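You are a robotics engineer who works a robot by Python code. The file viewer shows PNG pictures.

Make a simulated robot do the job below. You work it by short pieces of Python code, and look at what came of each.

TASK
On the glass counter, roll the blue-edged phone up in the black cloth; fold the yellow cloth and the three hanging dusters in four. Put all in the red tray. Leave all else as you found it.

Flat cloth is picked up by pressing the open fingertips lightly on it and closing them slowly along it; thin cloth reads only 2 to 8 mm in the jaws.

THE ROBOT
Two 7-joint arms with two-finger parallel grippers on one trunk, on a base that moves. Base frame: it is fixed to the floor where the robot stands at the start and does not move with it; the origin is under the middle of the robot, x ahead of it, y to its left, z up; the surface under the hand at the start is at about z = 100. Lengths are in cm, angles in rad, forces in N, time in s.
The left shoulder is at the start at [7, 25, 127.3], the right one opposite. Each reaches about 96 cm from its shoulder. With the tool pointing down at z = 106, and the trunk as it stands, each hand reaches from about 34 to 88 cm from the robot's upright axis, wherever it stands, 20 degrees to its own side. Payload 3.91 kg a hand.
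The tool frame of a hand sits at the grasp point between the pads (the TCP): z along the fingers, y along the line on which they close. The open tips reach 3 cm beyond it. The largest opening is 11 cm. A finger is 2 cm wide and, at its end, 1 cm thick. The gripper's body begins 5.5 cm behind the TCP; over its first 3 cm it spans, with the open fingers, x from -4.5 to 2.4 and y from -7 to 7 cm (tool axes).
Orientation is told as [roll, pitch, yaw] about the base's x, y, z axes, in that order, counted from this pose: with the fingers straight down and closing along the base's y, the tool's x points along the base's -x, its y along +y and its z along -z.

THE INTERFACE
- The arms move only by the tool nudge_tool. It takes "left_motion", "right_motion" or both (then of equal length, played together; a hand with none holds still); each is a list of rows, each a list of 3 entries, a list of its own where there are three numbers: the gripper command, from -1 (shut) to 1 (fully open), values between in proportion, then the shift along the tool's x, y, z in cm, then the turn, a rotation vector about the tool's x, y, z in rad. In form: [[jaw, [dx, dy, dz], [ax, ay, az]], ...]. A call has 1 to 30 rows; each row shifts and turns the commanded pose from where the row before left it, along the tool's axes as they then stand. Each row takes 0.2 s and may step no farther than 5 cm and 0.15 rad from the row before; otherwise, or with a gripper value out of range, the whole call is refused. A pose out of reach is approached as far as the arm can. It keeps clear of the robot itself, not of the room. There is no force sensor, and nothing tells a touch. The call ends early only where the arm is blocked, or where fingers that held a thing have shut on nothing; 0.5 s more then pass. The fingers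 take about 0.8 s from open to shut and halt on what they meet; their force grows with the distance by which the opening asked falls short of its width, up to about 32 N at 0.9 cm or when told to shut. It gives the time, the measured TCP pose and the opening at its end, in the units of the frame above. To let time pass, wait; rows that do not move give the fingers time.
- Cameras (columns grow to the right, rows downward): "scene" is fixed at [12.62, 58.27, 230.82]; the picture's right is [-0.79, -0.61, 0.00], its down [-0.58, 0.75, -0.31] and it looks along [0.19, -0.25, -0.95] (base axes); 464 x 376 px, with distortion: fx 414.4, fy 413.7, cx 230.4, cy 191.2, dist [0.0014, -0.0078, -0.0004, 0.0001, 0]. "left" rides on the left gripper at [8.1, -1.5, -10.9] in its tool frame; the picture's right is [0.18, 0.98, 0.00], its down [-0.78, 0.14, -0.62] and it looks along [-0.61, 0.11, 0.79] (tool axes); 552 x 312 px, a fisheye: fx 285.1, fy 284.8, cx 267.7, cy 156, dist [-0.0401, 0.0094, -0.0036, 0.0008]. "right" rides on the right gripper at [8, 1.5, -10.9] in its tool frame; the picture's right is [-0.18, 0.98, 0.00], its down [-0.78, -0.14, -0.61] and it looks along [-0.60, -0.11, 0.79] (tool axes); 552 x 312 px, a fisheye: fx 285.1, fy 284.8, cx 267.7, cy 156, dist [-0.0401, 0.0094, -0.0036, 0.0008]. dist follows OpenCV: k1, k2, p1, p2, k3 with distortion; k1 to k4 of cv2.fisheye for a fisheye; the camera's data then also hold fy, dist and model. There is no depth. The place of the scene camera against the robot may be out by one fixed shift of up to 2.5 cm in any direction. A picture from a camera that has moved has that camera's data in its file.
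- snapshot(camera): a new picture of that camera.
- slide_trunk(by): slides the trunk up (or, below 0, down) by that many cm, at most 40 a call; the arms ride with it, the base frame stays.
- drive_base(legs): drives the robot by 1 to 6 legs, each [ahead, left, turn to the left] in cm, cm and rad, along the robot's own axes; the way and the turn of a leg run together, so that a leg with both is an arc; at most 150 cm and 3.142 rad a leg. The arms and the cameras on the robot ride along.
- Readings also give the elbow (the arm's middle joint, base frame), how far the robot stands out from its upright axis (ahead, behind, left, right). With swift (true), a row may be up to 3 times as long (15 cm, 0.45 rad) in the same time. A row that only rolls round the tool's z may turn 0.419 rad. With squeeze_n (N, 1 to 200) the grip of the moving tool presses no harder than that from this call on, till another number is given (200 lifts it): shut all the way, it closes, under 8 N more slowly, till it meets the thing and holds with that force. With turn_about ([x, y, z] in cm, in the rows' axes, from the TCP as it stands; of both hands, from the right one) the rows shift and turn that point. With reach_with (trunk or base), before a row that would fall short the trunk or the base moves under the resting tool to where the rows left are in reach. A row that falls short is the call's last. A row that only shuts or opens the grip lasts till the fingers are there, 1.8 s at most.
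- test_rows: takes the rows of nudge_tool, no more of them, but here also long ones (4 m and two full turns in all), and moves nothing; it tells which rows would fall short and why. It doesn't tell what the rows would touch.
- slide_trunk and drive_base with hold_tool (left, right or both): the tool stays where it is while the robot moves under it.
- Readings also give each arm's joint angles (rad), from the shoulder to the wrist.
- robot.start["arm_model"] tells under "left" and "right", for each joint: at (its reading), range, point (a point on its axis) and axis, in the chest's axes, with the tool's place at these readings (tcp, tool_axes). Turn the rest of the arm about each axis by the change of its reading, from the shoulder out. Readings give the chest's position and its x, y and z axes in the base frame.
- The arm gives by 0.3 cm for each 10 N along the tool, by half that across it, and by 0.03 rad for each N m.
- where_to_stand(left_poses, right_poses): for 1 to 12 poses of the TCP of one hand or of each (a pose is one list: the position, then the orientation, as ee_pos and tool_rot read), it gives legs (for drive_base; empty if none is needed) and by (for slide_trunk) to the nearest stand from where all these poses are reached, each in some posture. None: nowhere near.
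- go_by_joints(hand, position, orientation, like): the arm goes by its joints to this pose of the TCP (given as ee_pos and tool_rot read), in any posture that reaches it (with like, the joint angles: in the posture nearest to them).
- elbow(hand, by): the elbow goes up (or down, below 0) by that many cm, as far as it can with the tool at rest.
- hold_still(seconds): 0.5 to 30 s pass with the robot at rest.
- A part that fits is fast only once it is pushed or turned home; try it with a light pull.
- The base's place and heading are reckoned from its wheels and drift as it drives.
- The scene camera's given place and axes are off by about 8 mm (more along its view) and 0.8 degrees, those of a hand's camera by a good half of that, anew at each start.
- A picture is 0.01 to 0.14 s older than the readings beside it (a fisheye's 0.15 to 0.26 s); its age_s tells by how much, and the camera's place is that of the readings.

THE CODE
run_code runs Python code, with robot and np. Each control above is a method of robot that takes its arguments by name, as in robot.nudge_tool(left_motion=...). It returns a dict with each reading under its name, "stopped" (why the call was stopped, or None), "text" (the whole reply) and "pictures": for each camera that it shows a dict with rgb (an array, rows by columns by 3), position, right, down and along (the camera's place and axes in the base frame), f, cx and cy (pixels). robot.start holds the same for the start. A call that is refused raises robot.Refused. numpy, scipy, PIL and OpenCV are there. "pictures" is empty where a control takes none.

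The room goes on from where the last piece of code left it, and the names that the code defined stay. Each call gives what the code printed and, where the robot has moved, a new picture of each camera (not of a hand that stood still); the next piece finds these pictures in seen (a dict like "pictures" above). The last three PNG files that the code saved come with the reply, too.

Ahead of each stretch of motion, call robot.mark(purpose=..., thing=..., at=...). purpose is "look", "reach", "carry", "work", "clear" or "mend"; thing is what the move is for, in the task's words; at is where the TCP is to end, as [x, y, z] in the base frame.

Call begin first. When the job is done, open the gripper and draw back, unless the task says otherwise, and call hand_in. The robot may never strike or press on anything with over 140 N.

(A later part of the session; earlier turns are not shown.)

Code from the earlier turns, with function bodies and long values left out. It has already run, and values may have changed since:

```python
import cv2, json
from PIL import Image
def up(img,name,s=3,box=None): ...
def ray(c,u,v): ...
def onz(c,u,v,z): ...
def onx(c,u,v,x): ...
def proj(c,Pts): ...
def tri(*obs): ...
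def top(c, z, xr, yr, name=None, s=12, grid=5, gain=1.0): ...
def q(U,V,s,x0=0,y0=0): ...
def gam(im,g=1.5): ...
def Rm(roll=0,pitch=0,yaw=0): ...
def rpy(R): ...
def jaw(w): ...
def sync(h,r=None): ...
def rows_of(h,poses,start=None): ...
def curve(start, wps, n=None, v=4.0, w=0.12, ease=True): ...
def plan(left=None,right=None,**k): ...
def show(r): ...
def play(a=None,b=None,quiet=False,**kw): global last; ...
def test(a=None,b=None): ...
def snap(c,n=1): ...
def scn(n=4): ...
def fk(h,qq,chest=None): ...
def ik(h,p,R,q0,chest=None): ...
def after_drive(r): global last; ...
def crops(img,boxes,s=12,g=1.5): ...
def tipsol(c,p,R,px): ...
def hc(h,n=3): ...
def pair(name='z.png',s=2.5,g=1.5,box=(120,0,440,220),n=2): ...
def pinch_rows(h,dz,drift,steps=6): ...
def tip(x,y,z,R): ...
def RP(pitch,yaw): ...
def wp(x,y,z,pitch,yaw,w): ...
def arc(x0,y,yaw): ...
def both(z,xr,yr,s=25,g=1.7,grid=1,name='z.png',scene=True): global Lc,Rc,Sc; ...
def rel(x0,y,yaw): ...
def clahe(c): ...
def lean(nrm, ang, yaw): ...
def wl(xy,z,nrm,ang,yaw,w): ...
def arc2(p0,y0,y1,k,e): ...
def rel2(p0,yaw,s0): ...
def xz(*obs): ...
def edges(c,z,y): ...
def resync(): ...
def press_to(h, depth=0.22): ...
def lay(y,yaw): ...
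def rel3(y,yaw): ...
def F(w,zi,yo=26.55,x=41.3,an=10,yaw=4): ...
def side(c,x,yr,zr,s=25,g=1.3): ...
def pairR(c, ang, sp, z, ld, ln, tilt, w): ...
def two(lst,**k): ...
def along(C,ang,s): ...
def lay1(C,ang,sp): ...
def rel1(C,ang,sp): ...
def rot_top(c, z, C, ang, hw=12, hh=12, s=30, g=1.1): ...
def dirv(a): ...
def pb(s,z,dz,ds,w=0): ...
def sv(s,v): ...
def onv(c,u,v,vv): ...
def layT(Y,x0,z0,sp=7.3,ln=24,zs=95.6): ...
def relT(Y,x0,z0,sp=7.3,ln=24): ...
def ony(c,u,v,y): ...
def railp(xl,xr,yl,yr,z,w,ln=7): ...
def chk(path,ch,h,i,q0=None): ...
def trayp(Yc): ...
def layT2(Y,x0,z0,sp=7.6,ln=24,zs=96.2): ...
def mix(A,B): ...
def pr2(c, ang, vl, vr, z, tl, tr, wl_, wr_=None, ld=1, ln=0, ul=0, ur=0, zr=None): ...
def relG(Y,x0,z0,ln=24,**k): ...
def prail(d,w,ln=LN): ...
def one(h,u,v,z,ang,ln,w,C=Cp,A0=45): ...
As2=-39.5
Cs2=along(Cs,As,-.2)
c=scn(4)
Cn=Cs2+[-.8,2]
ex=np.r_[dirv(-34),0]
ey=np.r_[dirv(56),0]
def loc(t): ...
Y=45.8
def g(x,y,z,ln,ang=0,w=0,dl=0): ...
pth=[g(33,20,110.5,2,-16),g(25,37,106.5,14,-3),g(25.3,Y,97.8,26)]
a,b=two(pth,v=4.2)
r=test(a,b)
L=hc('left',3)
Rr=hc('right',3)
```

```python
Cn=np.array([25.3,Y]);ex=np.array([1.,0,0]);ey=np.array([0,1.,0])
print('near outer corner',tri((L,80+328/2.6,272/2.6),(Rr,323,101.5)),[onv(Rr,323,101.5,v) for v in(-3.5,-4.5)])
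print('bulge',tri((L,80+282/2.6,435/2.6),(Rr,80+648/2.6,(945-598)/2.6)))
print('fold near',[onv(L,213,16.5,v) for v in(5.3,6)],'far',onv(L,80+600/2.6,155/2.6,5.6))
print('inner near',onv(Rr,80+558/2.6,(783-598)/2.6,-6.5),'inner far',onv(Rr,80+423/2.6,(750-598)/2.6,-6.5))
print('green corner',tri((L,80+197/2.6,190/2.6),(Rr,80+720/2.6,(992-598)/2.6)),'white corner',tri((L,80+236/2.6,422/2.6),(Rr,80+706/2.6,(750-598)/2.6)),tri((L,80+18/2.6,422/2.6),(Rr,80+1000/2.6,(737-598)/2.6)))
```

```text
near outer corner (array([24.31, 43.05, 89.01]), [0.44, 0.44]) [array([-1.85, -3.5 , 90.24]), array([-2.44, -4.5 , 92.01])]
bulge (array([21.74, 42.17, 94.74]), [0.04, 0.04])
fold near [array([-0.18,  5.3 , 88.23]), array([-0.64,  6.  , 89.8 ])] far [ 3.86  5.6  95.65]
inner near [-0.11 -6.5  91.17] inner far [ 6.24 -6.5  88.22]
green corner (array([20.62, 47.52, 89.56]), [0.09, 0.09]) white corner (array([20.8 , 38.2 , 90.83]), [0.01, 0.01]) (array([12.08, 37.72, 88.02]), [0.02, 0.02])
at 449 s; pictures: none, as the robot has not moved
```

```python
pth=[g(26.5,Y,96.7,26),g(25.8,Y,95.6,26),g(23.2,Y,94.4,26),g(21.2,Y,92.7,26,dl=.3),g(19,Y,91.5,26,dl=.6),g(16.2,Y,90.3,25,dl=.8),g(14.2,Y,88.65,24,dl=1.0)]
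a,b=two(pth,v=1.5);print(len(a));r=test(a,b)
if 'every row' in r['text']: play(a,b)
L=hc('left',3);Rr=hc('right',3)
up(gam(np.vstack([L['rgb'][:230,80:480],Rr['rgb'][:230,80:480]]),1.4),'z.png',2.6)
c=scn(4); up(gam(c['rgb'],1.3),'s.png',8,box=(170,220,290,340))
```

```text
12
every row is in reach
left cmd [13.01 50.32 92.33] meas [13.28, 50.39, 92.07] [ 24.5 -11.1 -95.4] open 0.3 elb [-6.01, 85.78, 124.9] q [ 0.65  1.29 -1.58  2.36  0.28 -0.87 -0.14]
right cmd [12.98 39.6  91.39] meas [12.91, 39.54, 91.44] [-23.9   0.   90.3] open 0.24 elb [20.71, 6.91, 117.79] q [ 1.13 -0.19 -1.98  1.74  0.71 -1.56  0.54]
t 451.9 stopped None base [-21.22, 23.13, -0.004] chest z 135.15 out [50.0, 29.0, 70.0, 32.0]
at 452 s; pictures: scene, right, left, z.png, s.png
```

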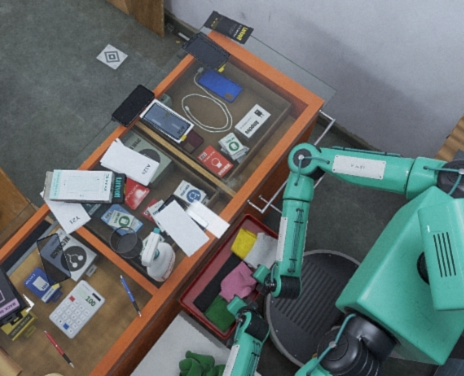

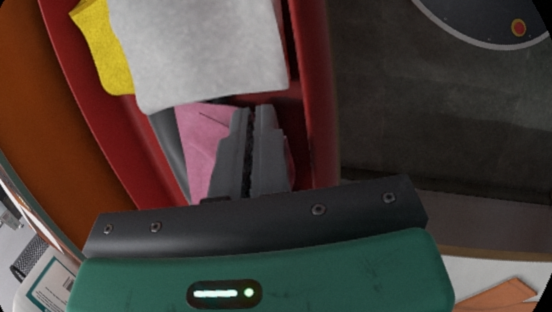

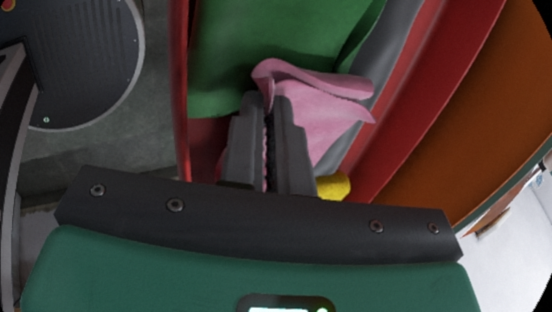

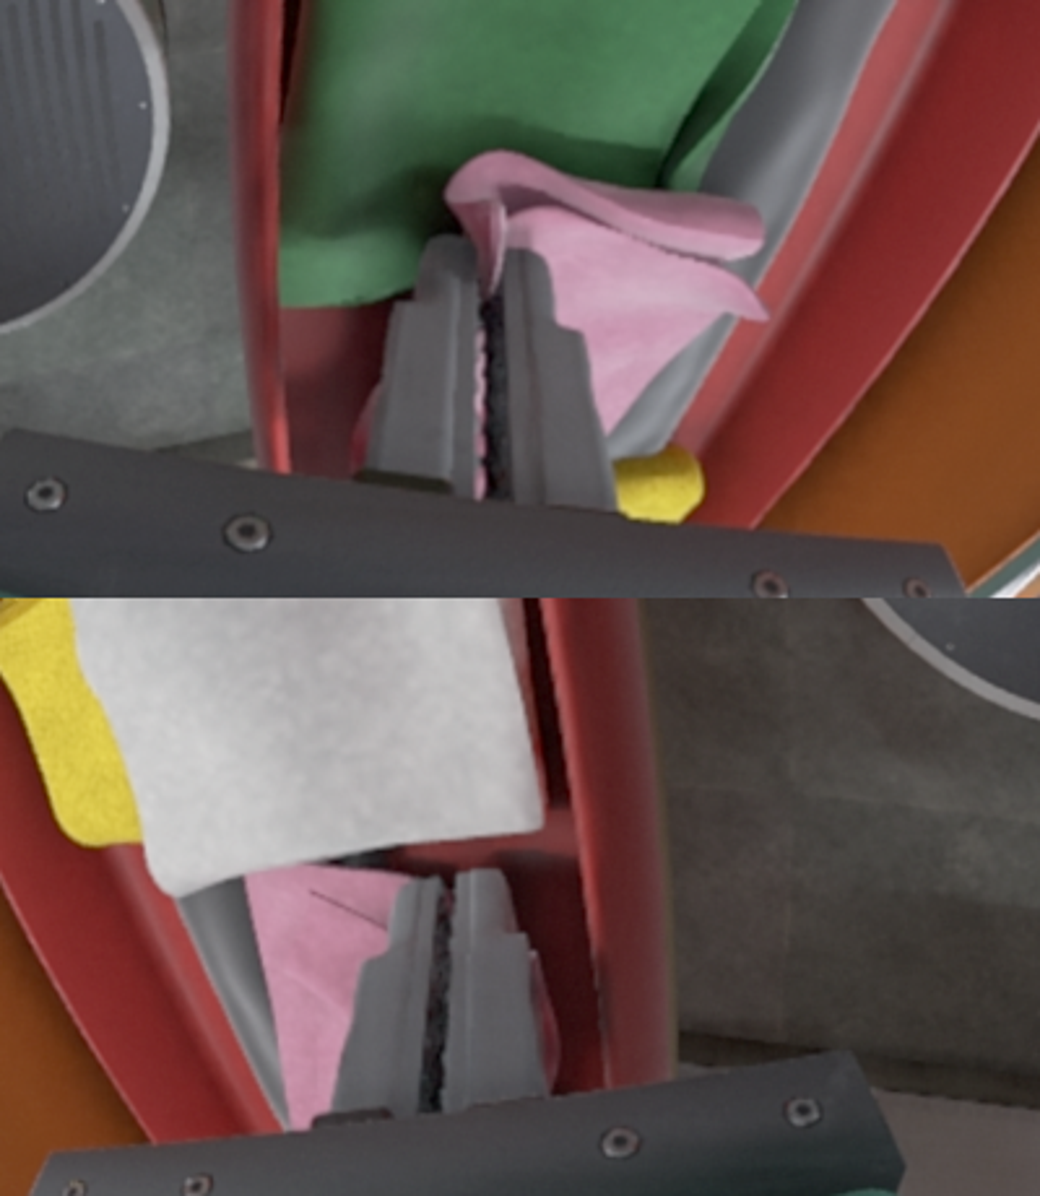

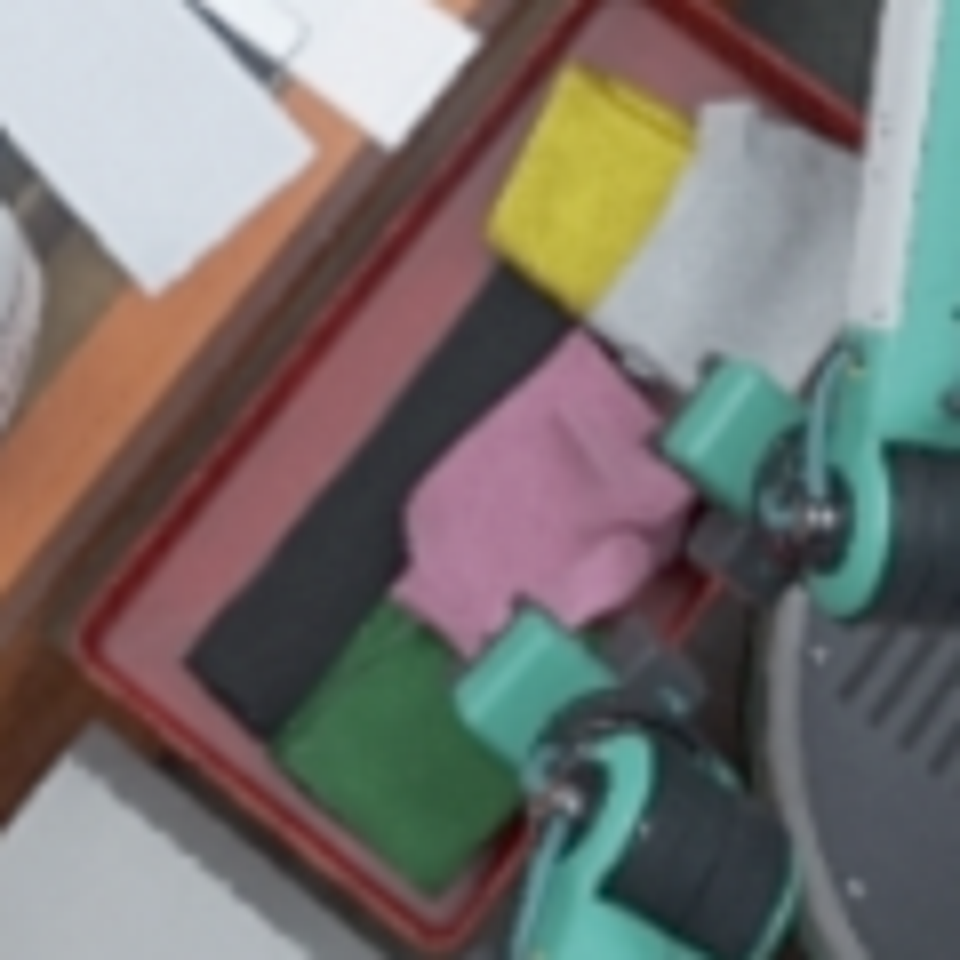

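```python
robot.mark(purpose='clear',thing='pink duster',at=[15.1,50.3,103.5])
a,b=relG(Y,14.2,88.65,dl=1.0);r=test(a,b)
if 'every row' in r['text']: play(a,b)
L=hc('left',5);Rr=hc('right',5)
up(gam(np.vstack([L['rgb'][:230,80:480],Rr['rgb'][:230,80:480]]),1.4),'z.png',2.6)
A=top(L,88.8,(8,29),(34,56),s=33,grid=2,gain=1.3);B=top(Rr,88.8,(8,29),(34,56),s=33,grid=2,gain=1.3)
Image.fromarray(np.hstack([A,B])).save('t.png')
```

```text
every row is in reach
left cmd [ 15.1   50.32 103.58] meas [15.23, 50.35, 103.3] [  2.3 -12.3 -90.7] open 3.48 elb [-3.5, 85.99, 128.71] q [ 0.98  1.31 -1.41  2.4   1.23 -1.2  -0.48]
right cmd [ 15.1   39.6  102.65] meas [15.04, 39.43, 102.75] [-2.1  0.  90.3] open 3.51 elb [23.1, 3.2, 121.5] q [ 1.22 -0.09 -1.65  1.78  1.18 -1.61  0.29]
t 455.0 stopped None base [-21.22, 23.13, -0.004] chest z 135.09 out [52.0, 29.0, 71.0, 31.0]
at 455 s; pictures: scene, right, left, z.png, t.png
```

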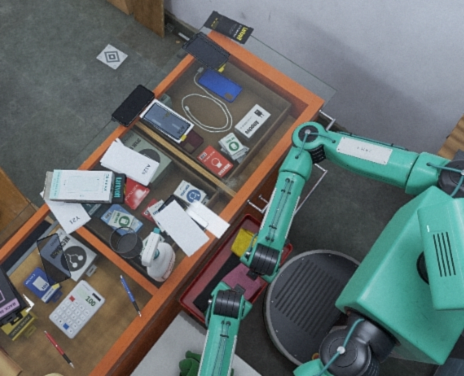

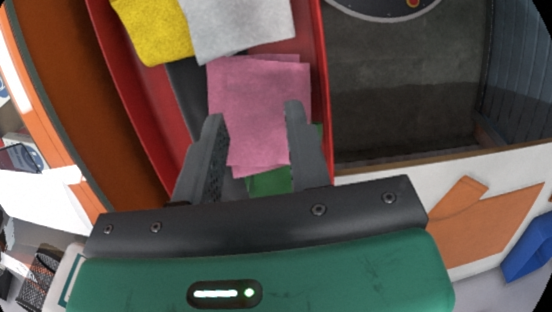

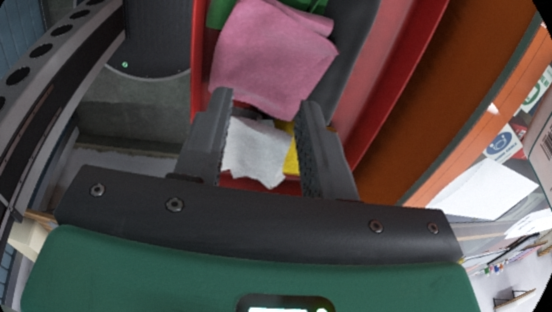

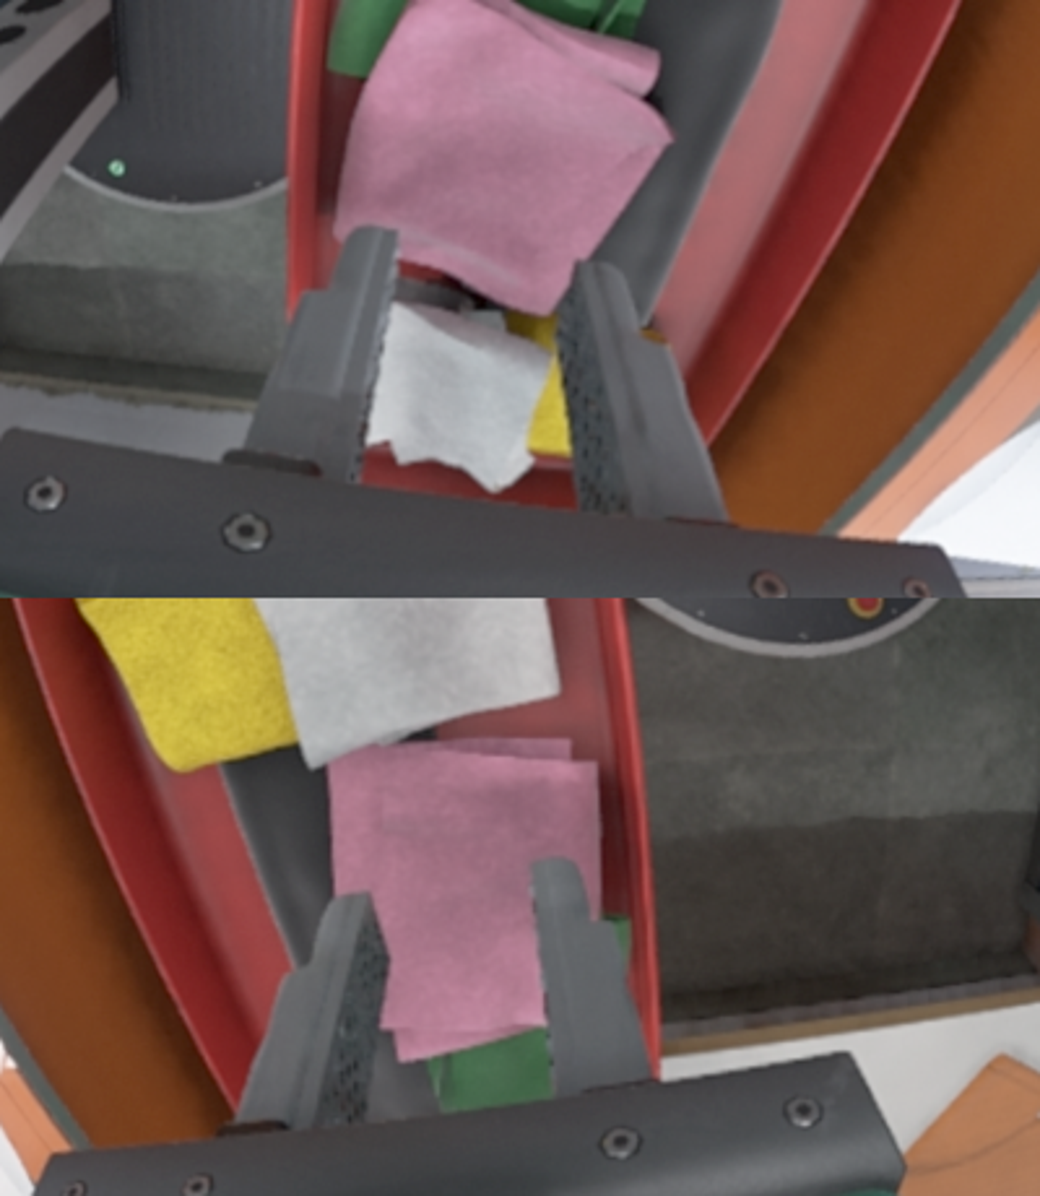

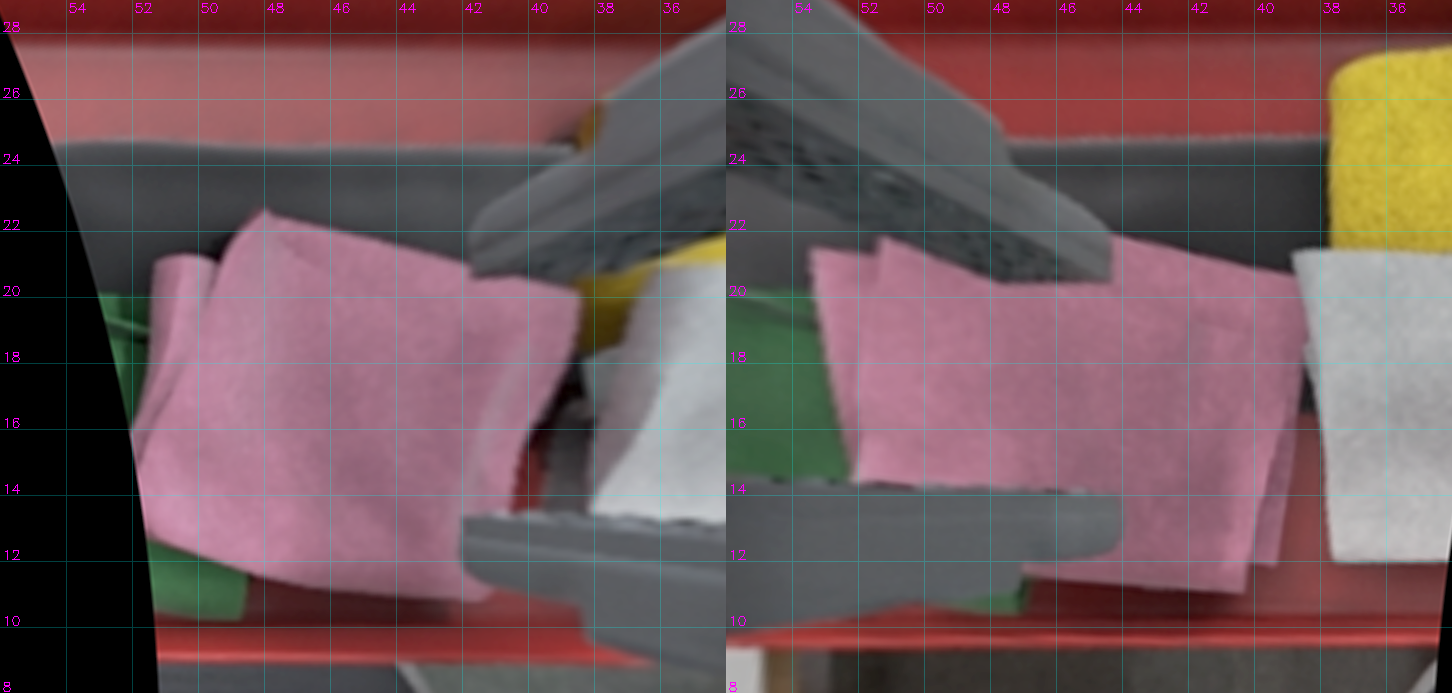

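```python
L=hc('left',8);Rr=hc('right',8)
up(gam(L['rgb'],1.5),'l.png',11,box=(205,95,315,195))
up(gam(Rr['rgb'],1.3),'r.png',6,box=(100,0,340,200))
```

```text
at 455 s; pictures: l.png, r.png
```

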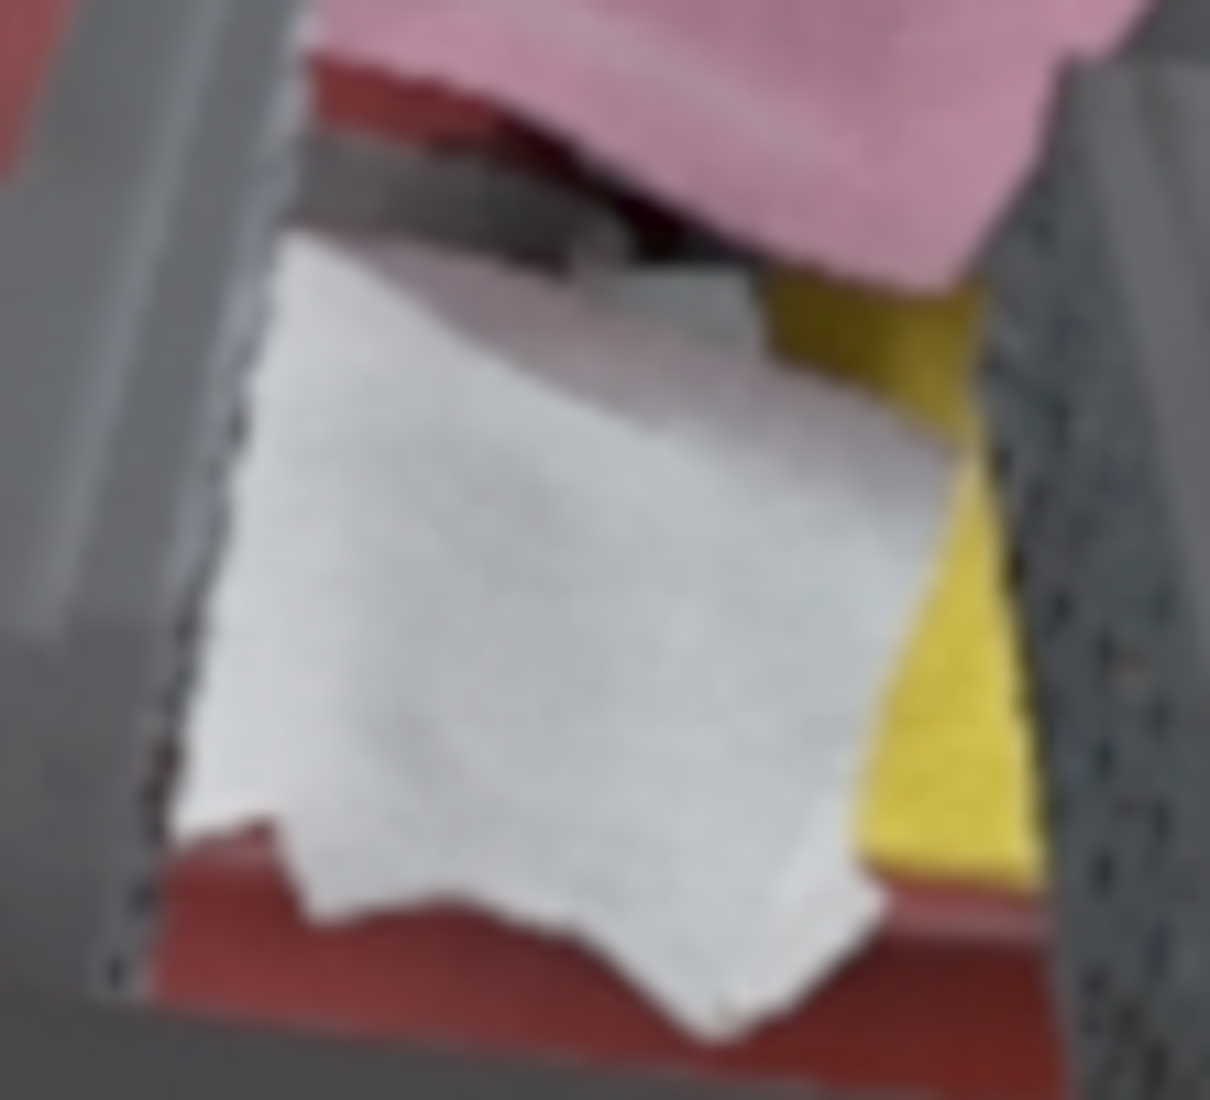

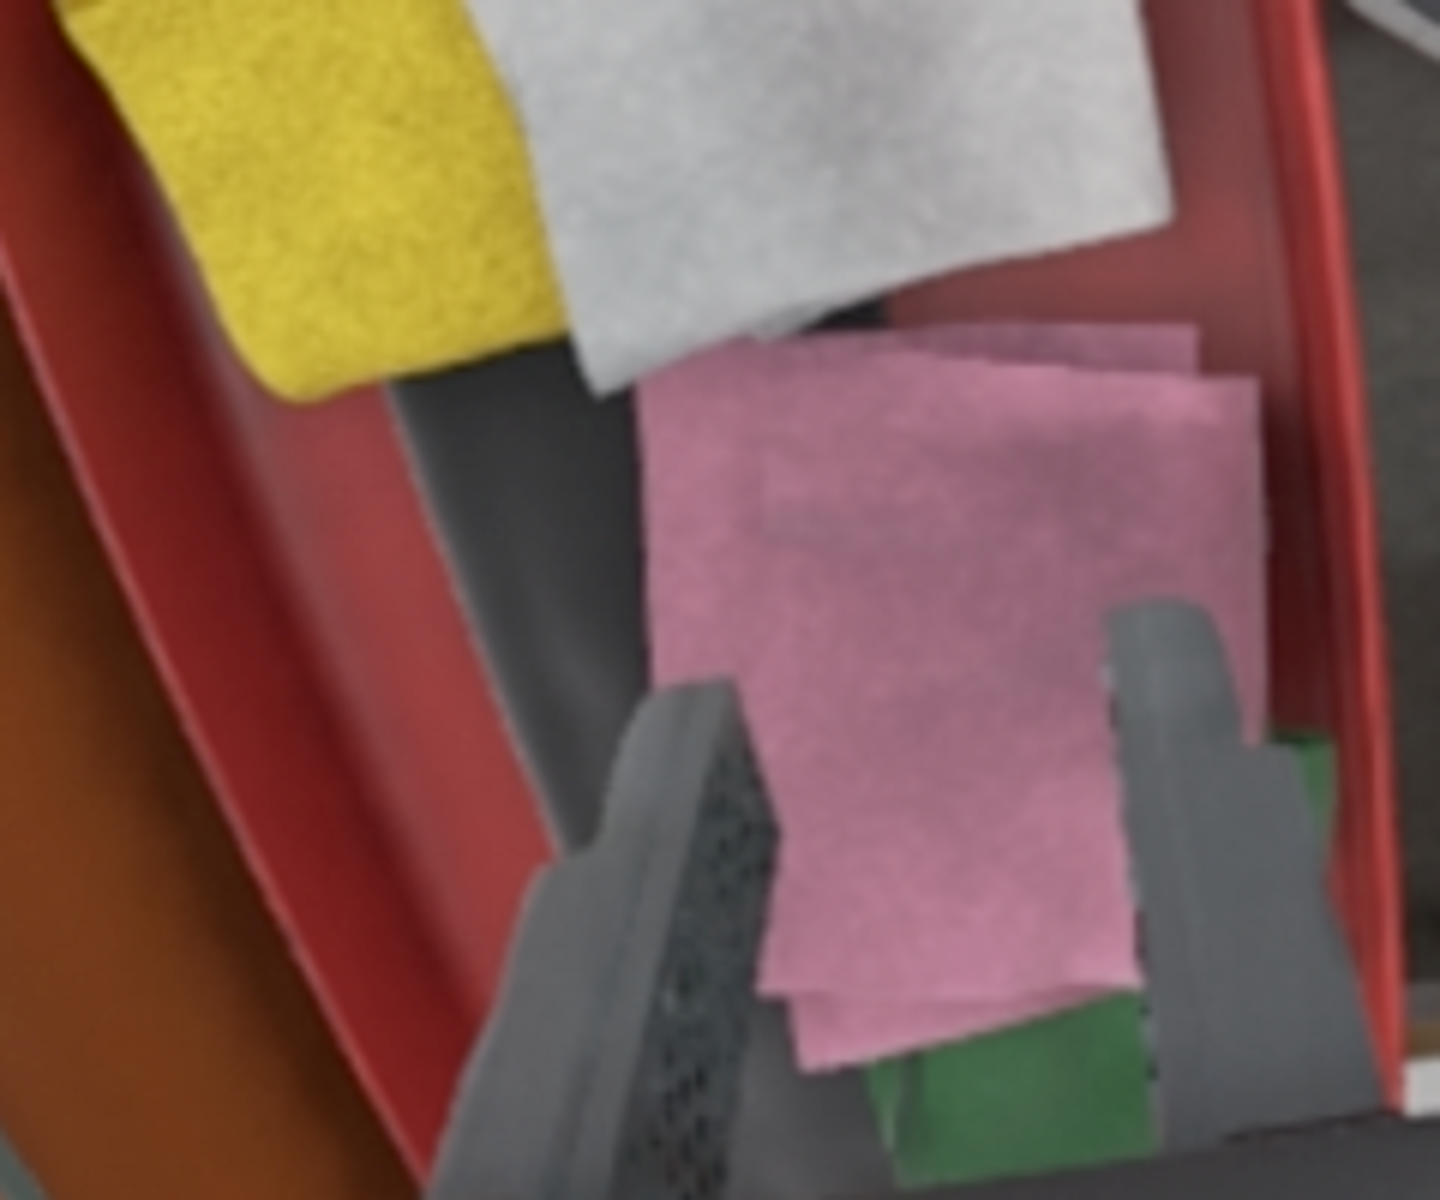

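```python
robot.mark(purpose='mend',thing='white duster',at=[15.5,36.3,90.7])
Yw=32.0
a,b=two([pairR((15.3,38),0,8.6,98.5,-1,1,9,1.8),pairR((15.5,Yw),0,7.3,93,-1,0,12,.5)],v=3.2);print(len(a));r=test(a,b)
if 'every row' in r['text']: play(a,b)
L=hc('left',6);Rr=hc('right',6)
up(gam(np.vstack([L['rgb'][:200,130:450],Rr['rgb'][:200,70:390]]),1.4),'z.png',3.6)
```

```text
7
every row is in reach
left cmd [15.5  36.27 95.93] meas [15.59, 36.24, 95.69] [  0.3 -11.9 -90.1] open 0.57 elb [8.59, 76.38, 118.28] q [ 0.93  0.84 -1.54  2.26  0.97 -1.29 -0.14]
right cmd [15.5  27.73 95.93] meas [15.44, 27.62, 95.96] [  0.2 -11.8  89.9] open 0.41 elb [19.98, -13.0, 117.41] q [ 1.1   0.32 -1.71  2.03  1.01 -1.32  0.18]
t 456.9 stopped None base [-21.22, 23.13, -0.004] chest z 135.04 out [49.0, 29.0, 61.0, 42.0]
at 457 s; pictures: scene, right, left, z.png
```

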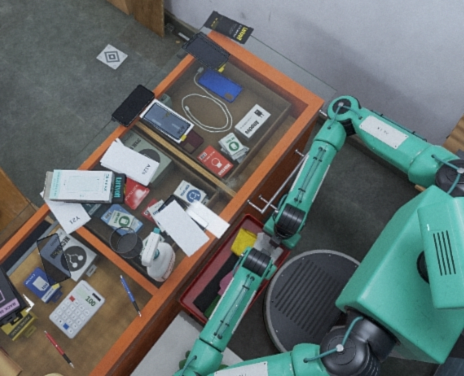

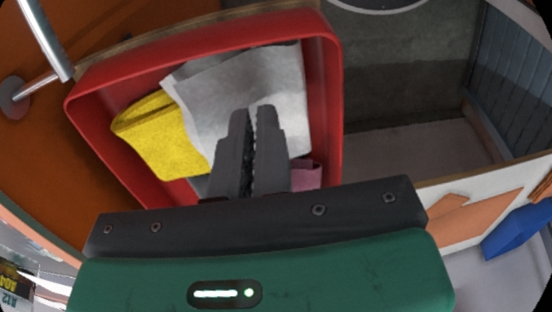

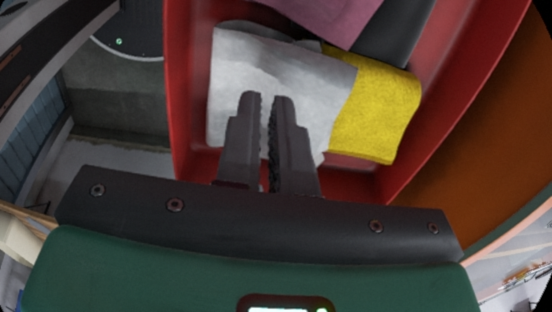

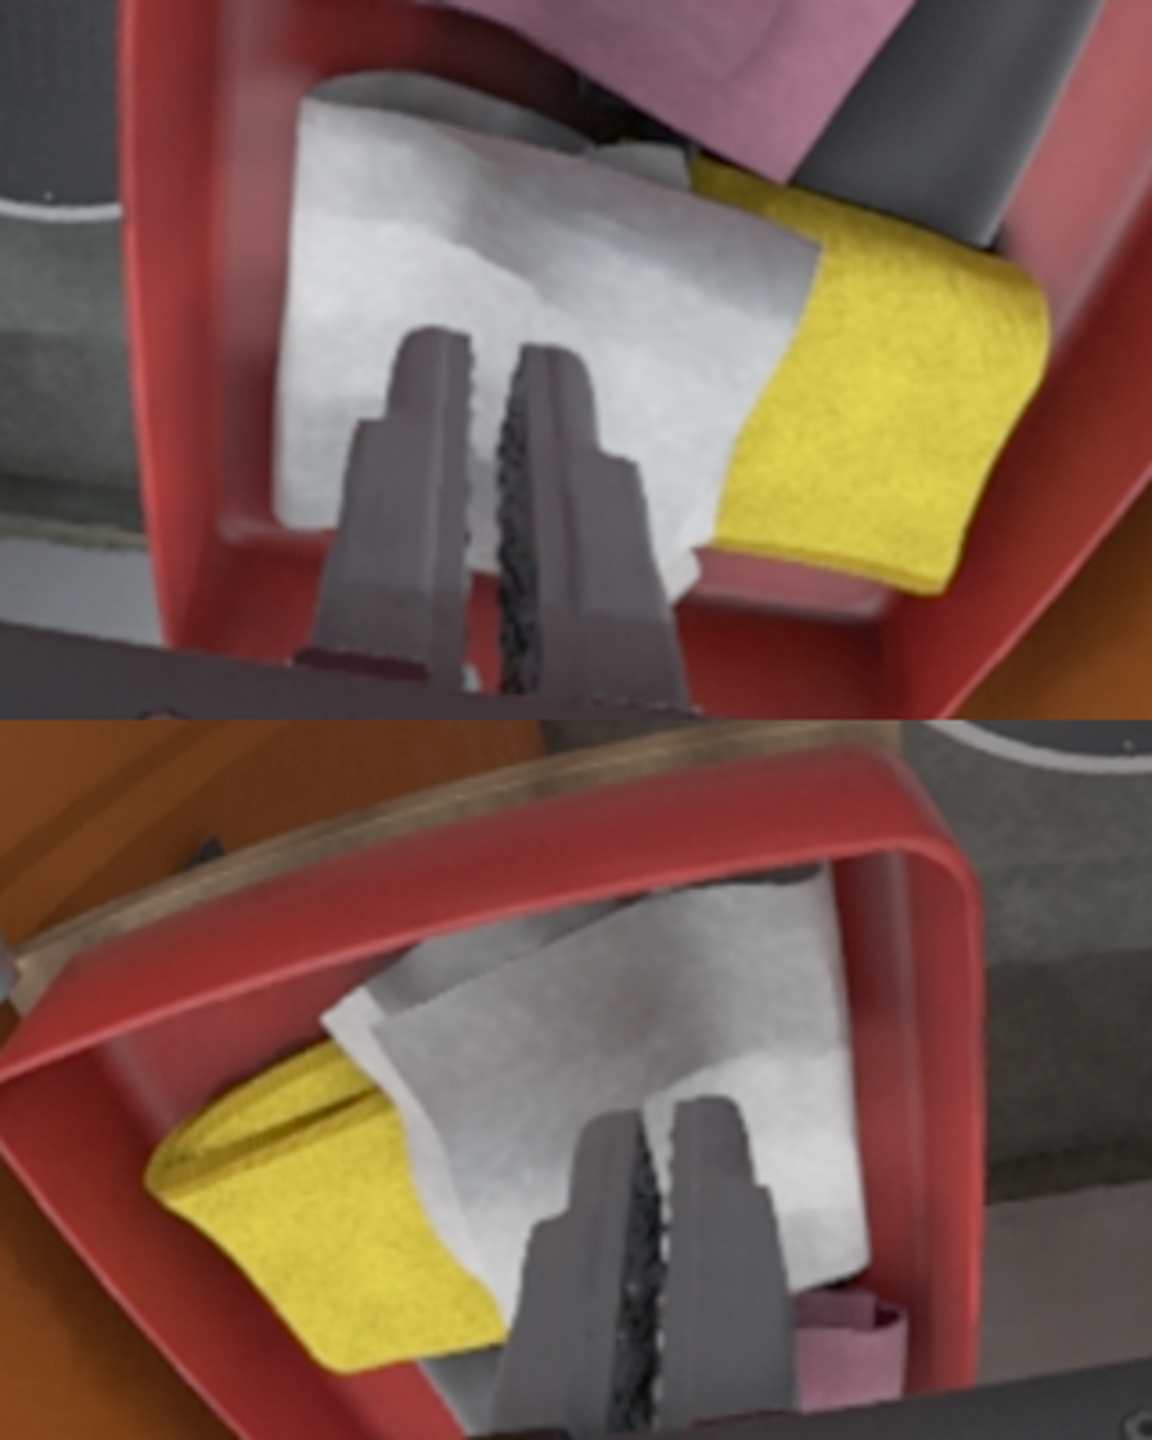

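```python
def w2(x,zl,zr,w=.5): return pr2((x,Yw),0,3.65,-3.65,zl,12,12,w,zr=zr)
a,b=two([w2(15.4,89.3,89.1),w2(15.3,87.8,87.55)],v=1.4);play(a,b)
L=hc('left',4);Rr=hc('right',4)
up(gam(np.vstack([L['rgb'][:200,130:450],Rr['rgb'][:200,70:390]]),1.4),'z.png',3.3)
```

```text
left cmd [15.3  36.27 90.73] meas [15.44, 36.21, 90.48] [  0.2 -12.  -90.1] open 0.54 elb [7.67, 75.7, 116.1] q [ 0.85  0.82 -1.58  2.17  0.89 -1.21 -0.17]
right cmd [15.3  27.73 90.48] meas [15.29, 27.61, 90.59] [  0.2 -11.8  89.9] open 0.41 elb [18.6, -12.78, 114.8] q [ 1.03  0.32 -1.76  1.95  0.92 -1.25  0.15]
t 458.6 stopped None base [-21.22, 23.13, -0.004] chest z 135.04 out [48.0, 29.0, 60.0, 42.0]
at 459 s; pictures: scene, right, left, z.png
```

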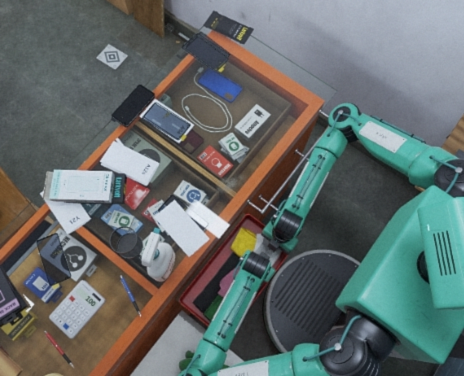

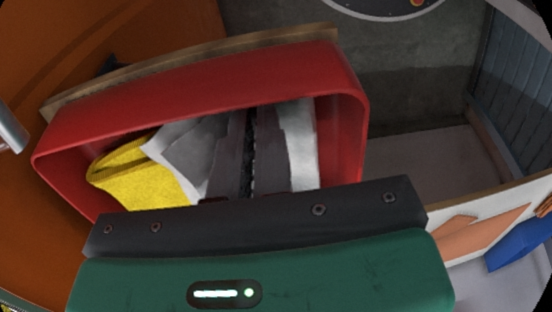

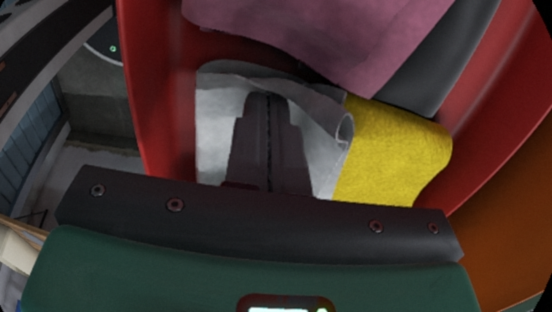

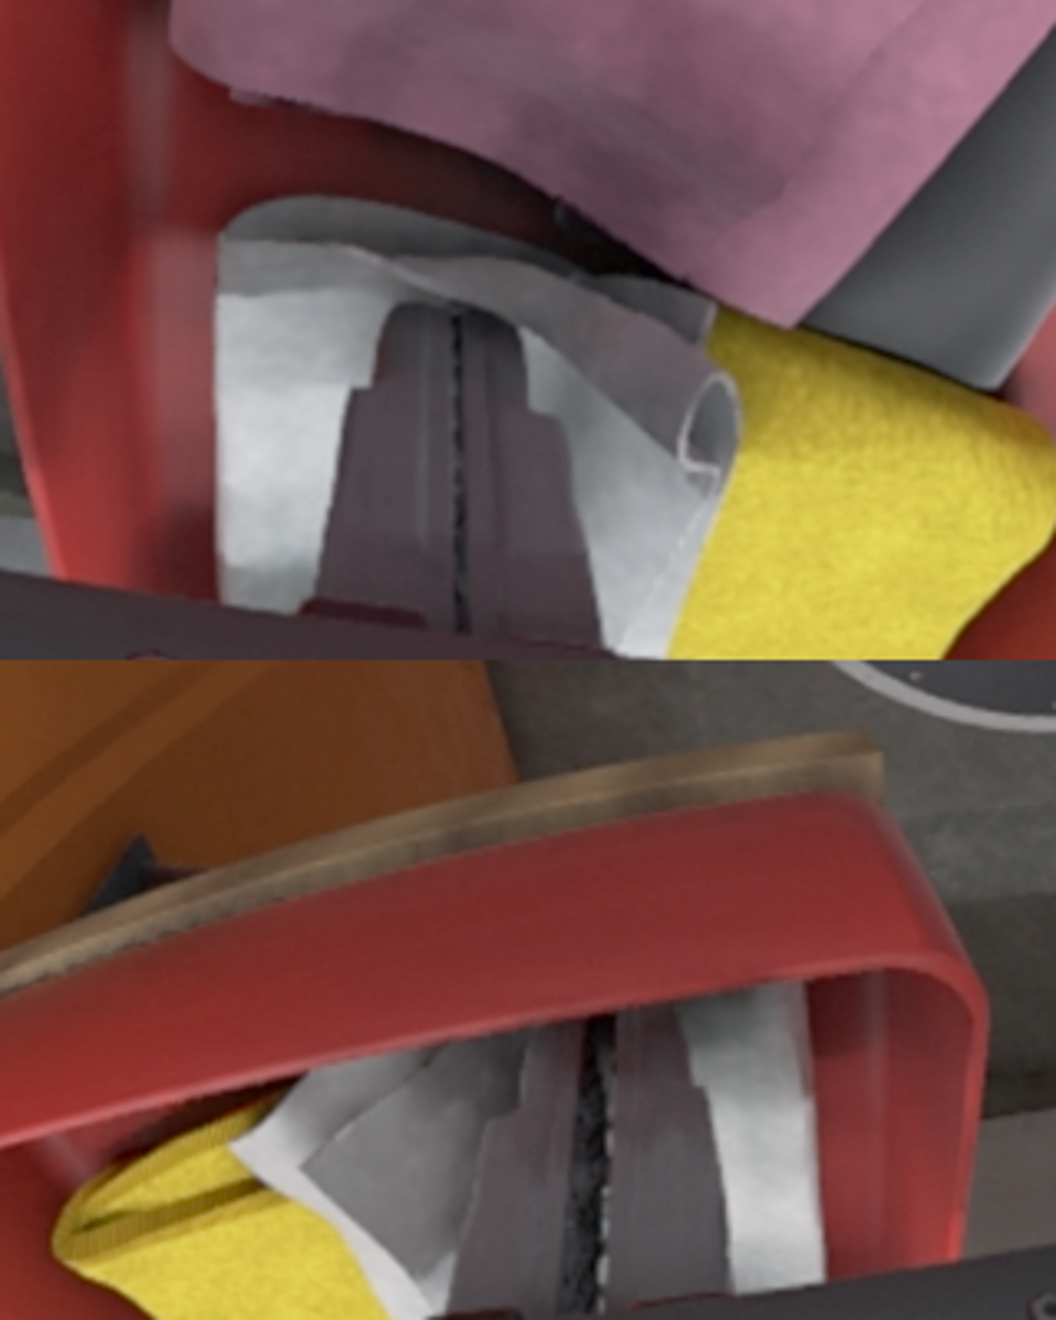

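```python
r=[w2(15.2,87.65,87.5),w2(14.8,87.62,87.48),w2(14.3,87.62,87.48),w2(13.9,87.62,87.48),w2(13.75,87.65,87.5),w2(13.75,88.3,88.1),w2(13.9,89.6,89.4),w2(14.3,91.8,91.6,1),w2(15,94.5,94.5,2),w2(15.5,97,97,3)]
play([x[0] for x in r],[x[1] for x in r])
L=hc('left',5);Rr=hc('right',5)
up(gam(np.vstack([L['rgb'][:200,130:450],Rr['rgb'][:200,70:390]]),1.4),'z.png',3.4)
A=top(L,88.8,(8,31),(22,42),s=36,grid=2,gain=1.2);B=top(Rr,88.8,(8,31),(22,42),s=36,grid=2,gain=1.2)
Image.fromarray(np.hstack([A,B])).save('t.png')
```

```text
left cmd [15.5  36.27 99.93] meas [15.57, 36.27, 99.71] [  0.1 -12.2 -90.2] open 3.02 elb [9.13, 76.7, 119.62] q [ 0.97  0.86 -1.48  2.32  1.05 -1.36 -0.12]
right cmd [15.5  27.73 99.93] meas [15.5, 27.62, 100.04] [  0. -12.  90.] open 3.02 elb [20.8, -13.11, 119.1] q [ 1.15  0.32 -1.66  2.09  1.07 -1.38  0.21]
t 461.3 stopped None base [-21.22, 23.13, -0.004] chest z 135.12 out [50.0, 29.0, 61.0, 42.0]
at 461 s; pictures: scene, right, left, z.png, t.png
```

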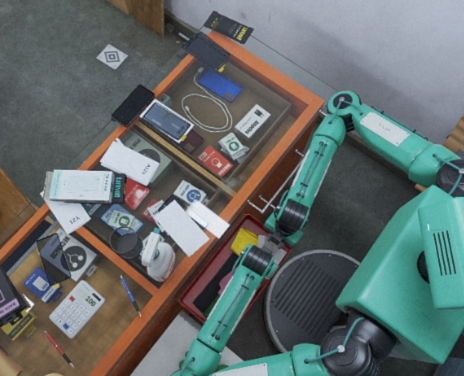

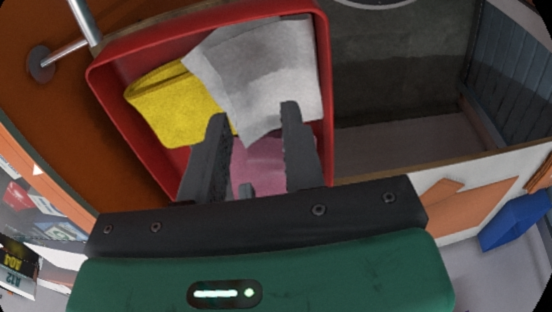

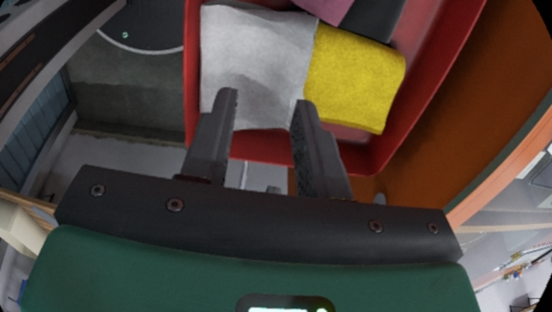

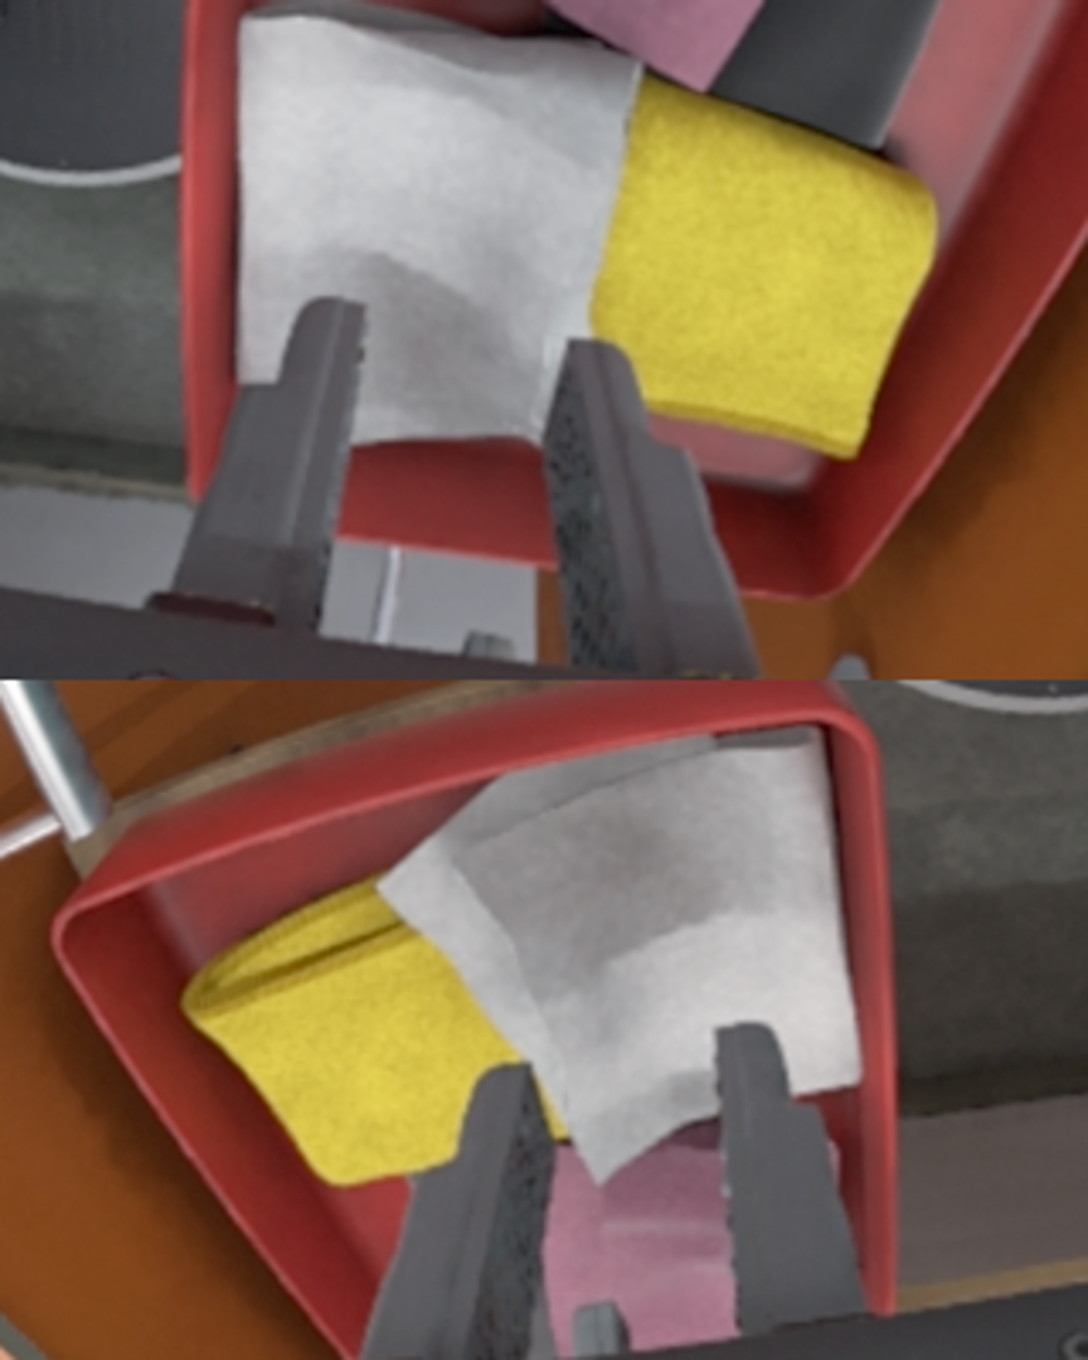

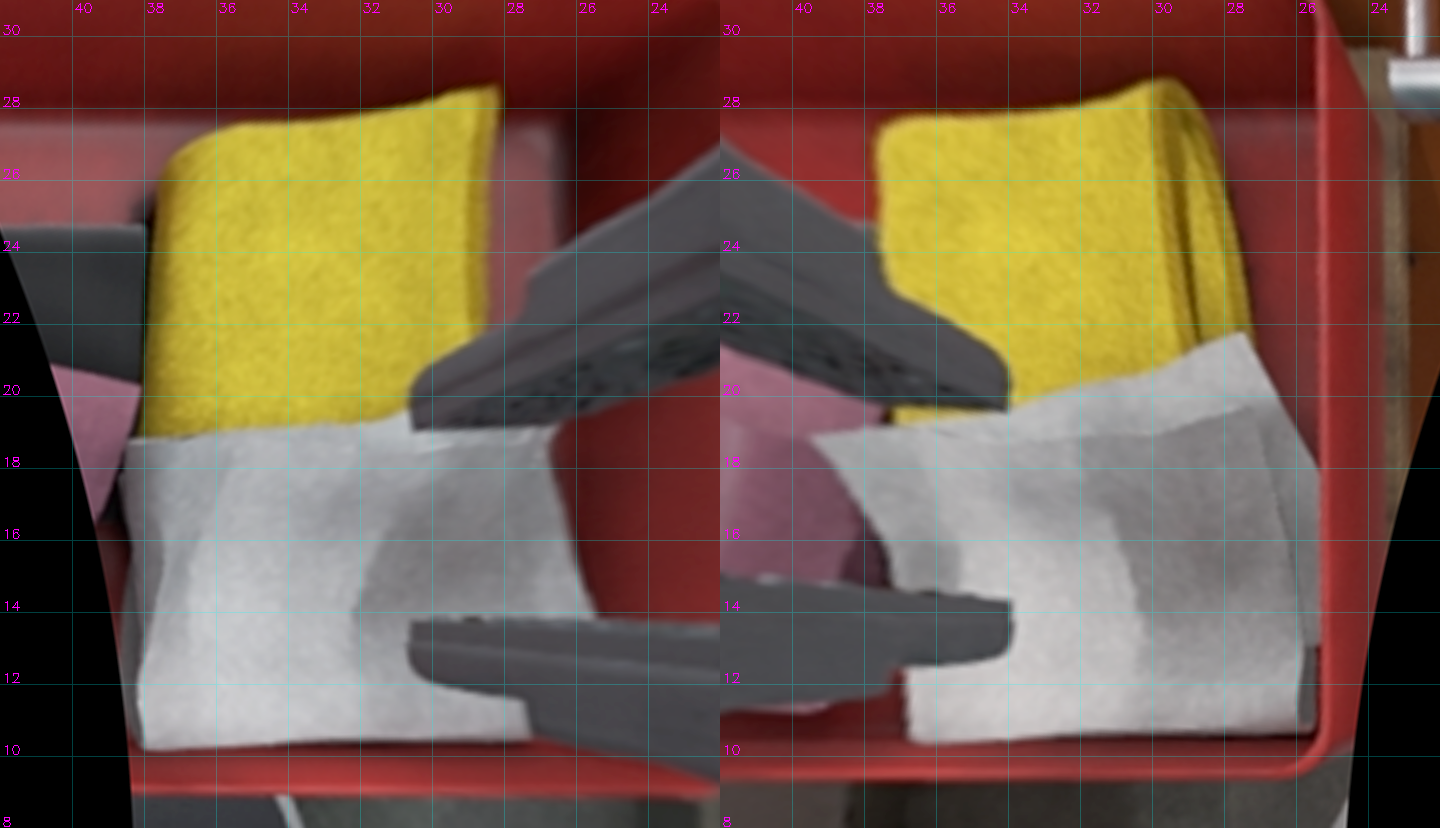

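```python
robot.mark(purpose='clear',thing='red tray',at=[16,22,114])
a,b=two([pr2((15.5,27),0,5,-6,104,8,8,6),pr2((16,11),0,11,-11,111,0,0,9)],v=4);print(len(a));r=test(a,b)
if 'every row' in r['text']: play(a,b)
c=scn(6); up(gam(c['rgb'],1.15),'s.png',2.6)
up(gam(c['rgb'],1.3),'t.png',8,box=(170,205,300,345))
s0=robot.start['pictures']['scene']['rgb']
d=np.abs(cv2.GaussianBlur(s0,(3,3),0).astype(int)-cv2.GaussianBlur(c['rgb'],(3,3),0).astype(int)).max(2)
up(np.hstack([s0,np.dstack([np.clip(d*4,0,255).astype(np.uint8)]*3)]),'d.png',1.75)
```

```text
9
every row is in reach
left cmd [ 16.  22. 114.] meas [16.01, 22.06, 113.83] [  0.4  -0.2 -90.1] open 9.02 elb [24.0, 57.81, 127.1] q [ 1.36  0.3  -1.44  2.18  1.43 -1.74  0.29]
right cmd [ 16.   0. 114.] meas [16.13, -0.09, 113.99] [-0.1 -0.2 90. ] open 9.04 elb [6.79, -36.0, 132.0] q [ 1.42  1.06 -1.48  2.45  1.49 -1.6  -0.19]
t 464.8 stopped None base [-21.22, 23.12, -0.004] chest z 135.08 out [53.0, 29.0, 42.0, 66.0]
at 465 s; pictures: scene, right, left, s.png, t.png, d.png
```

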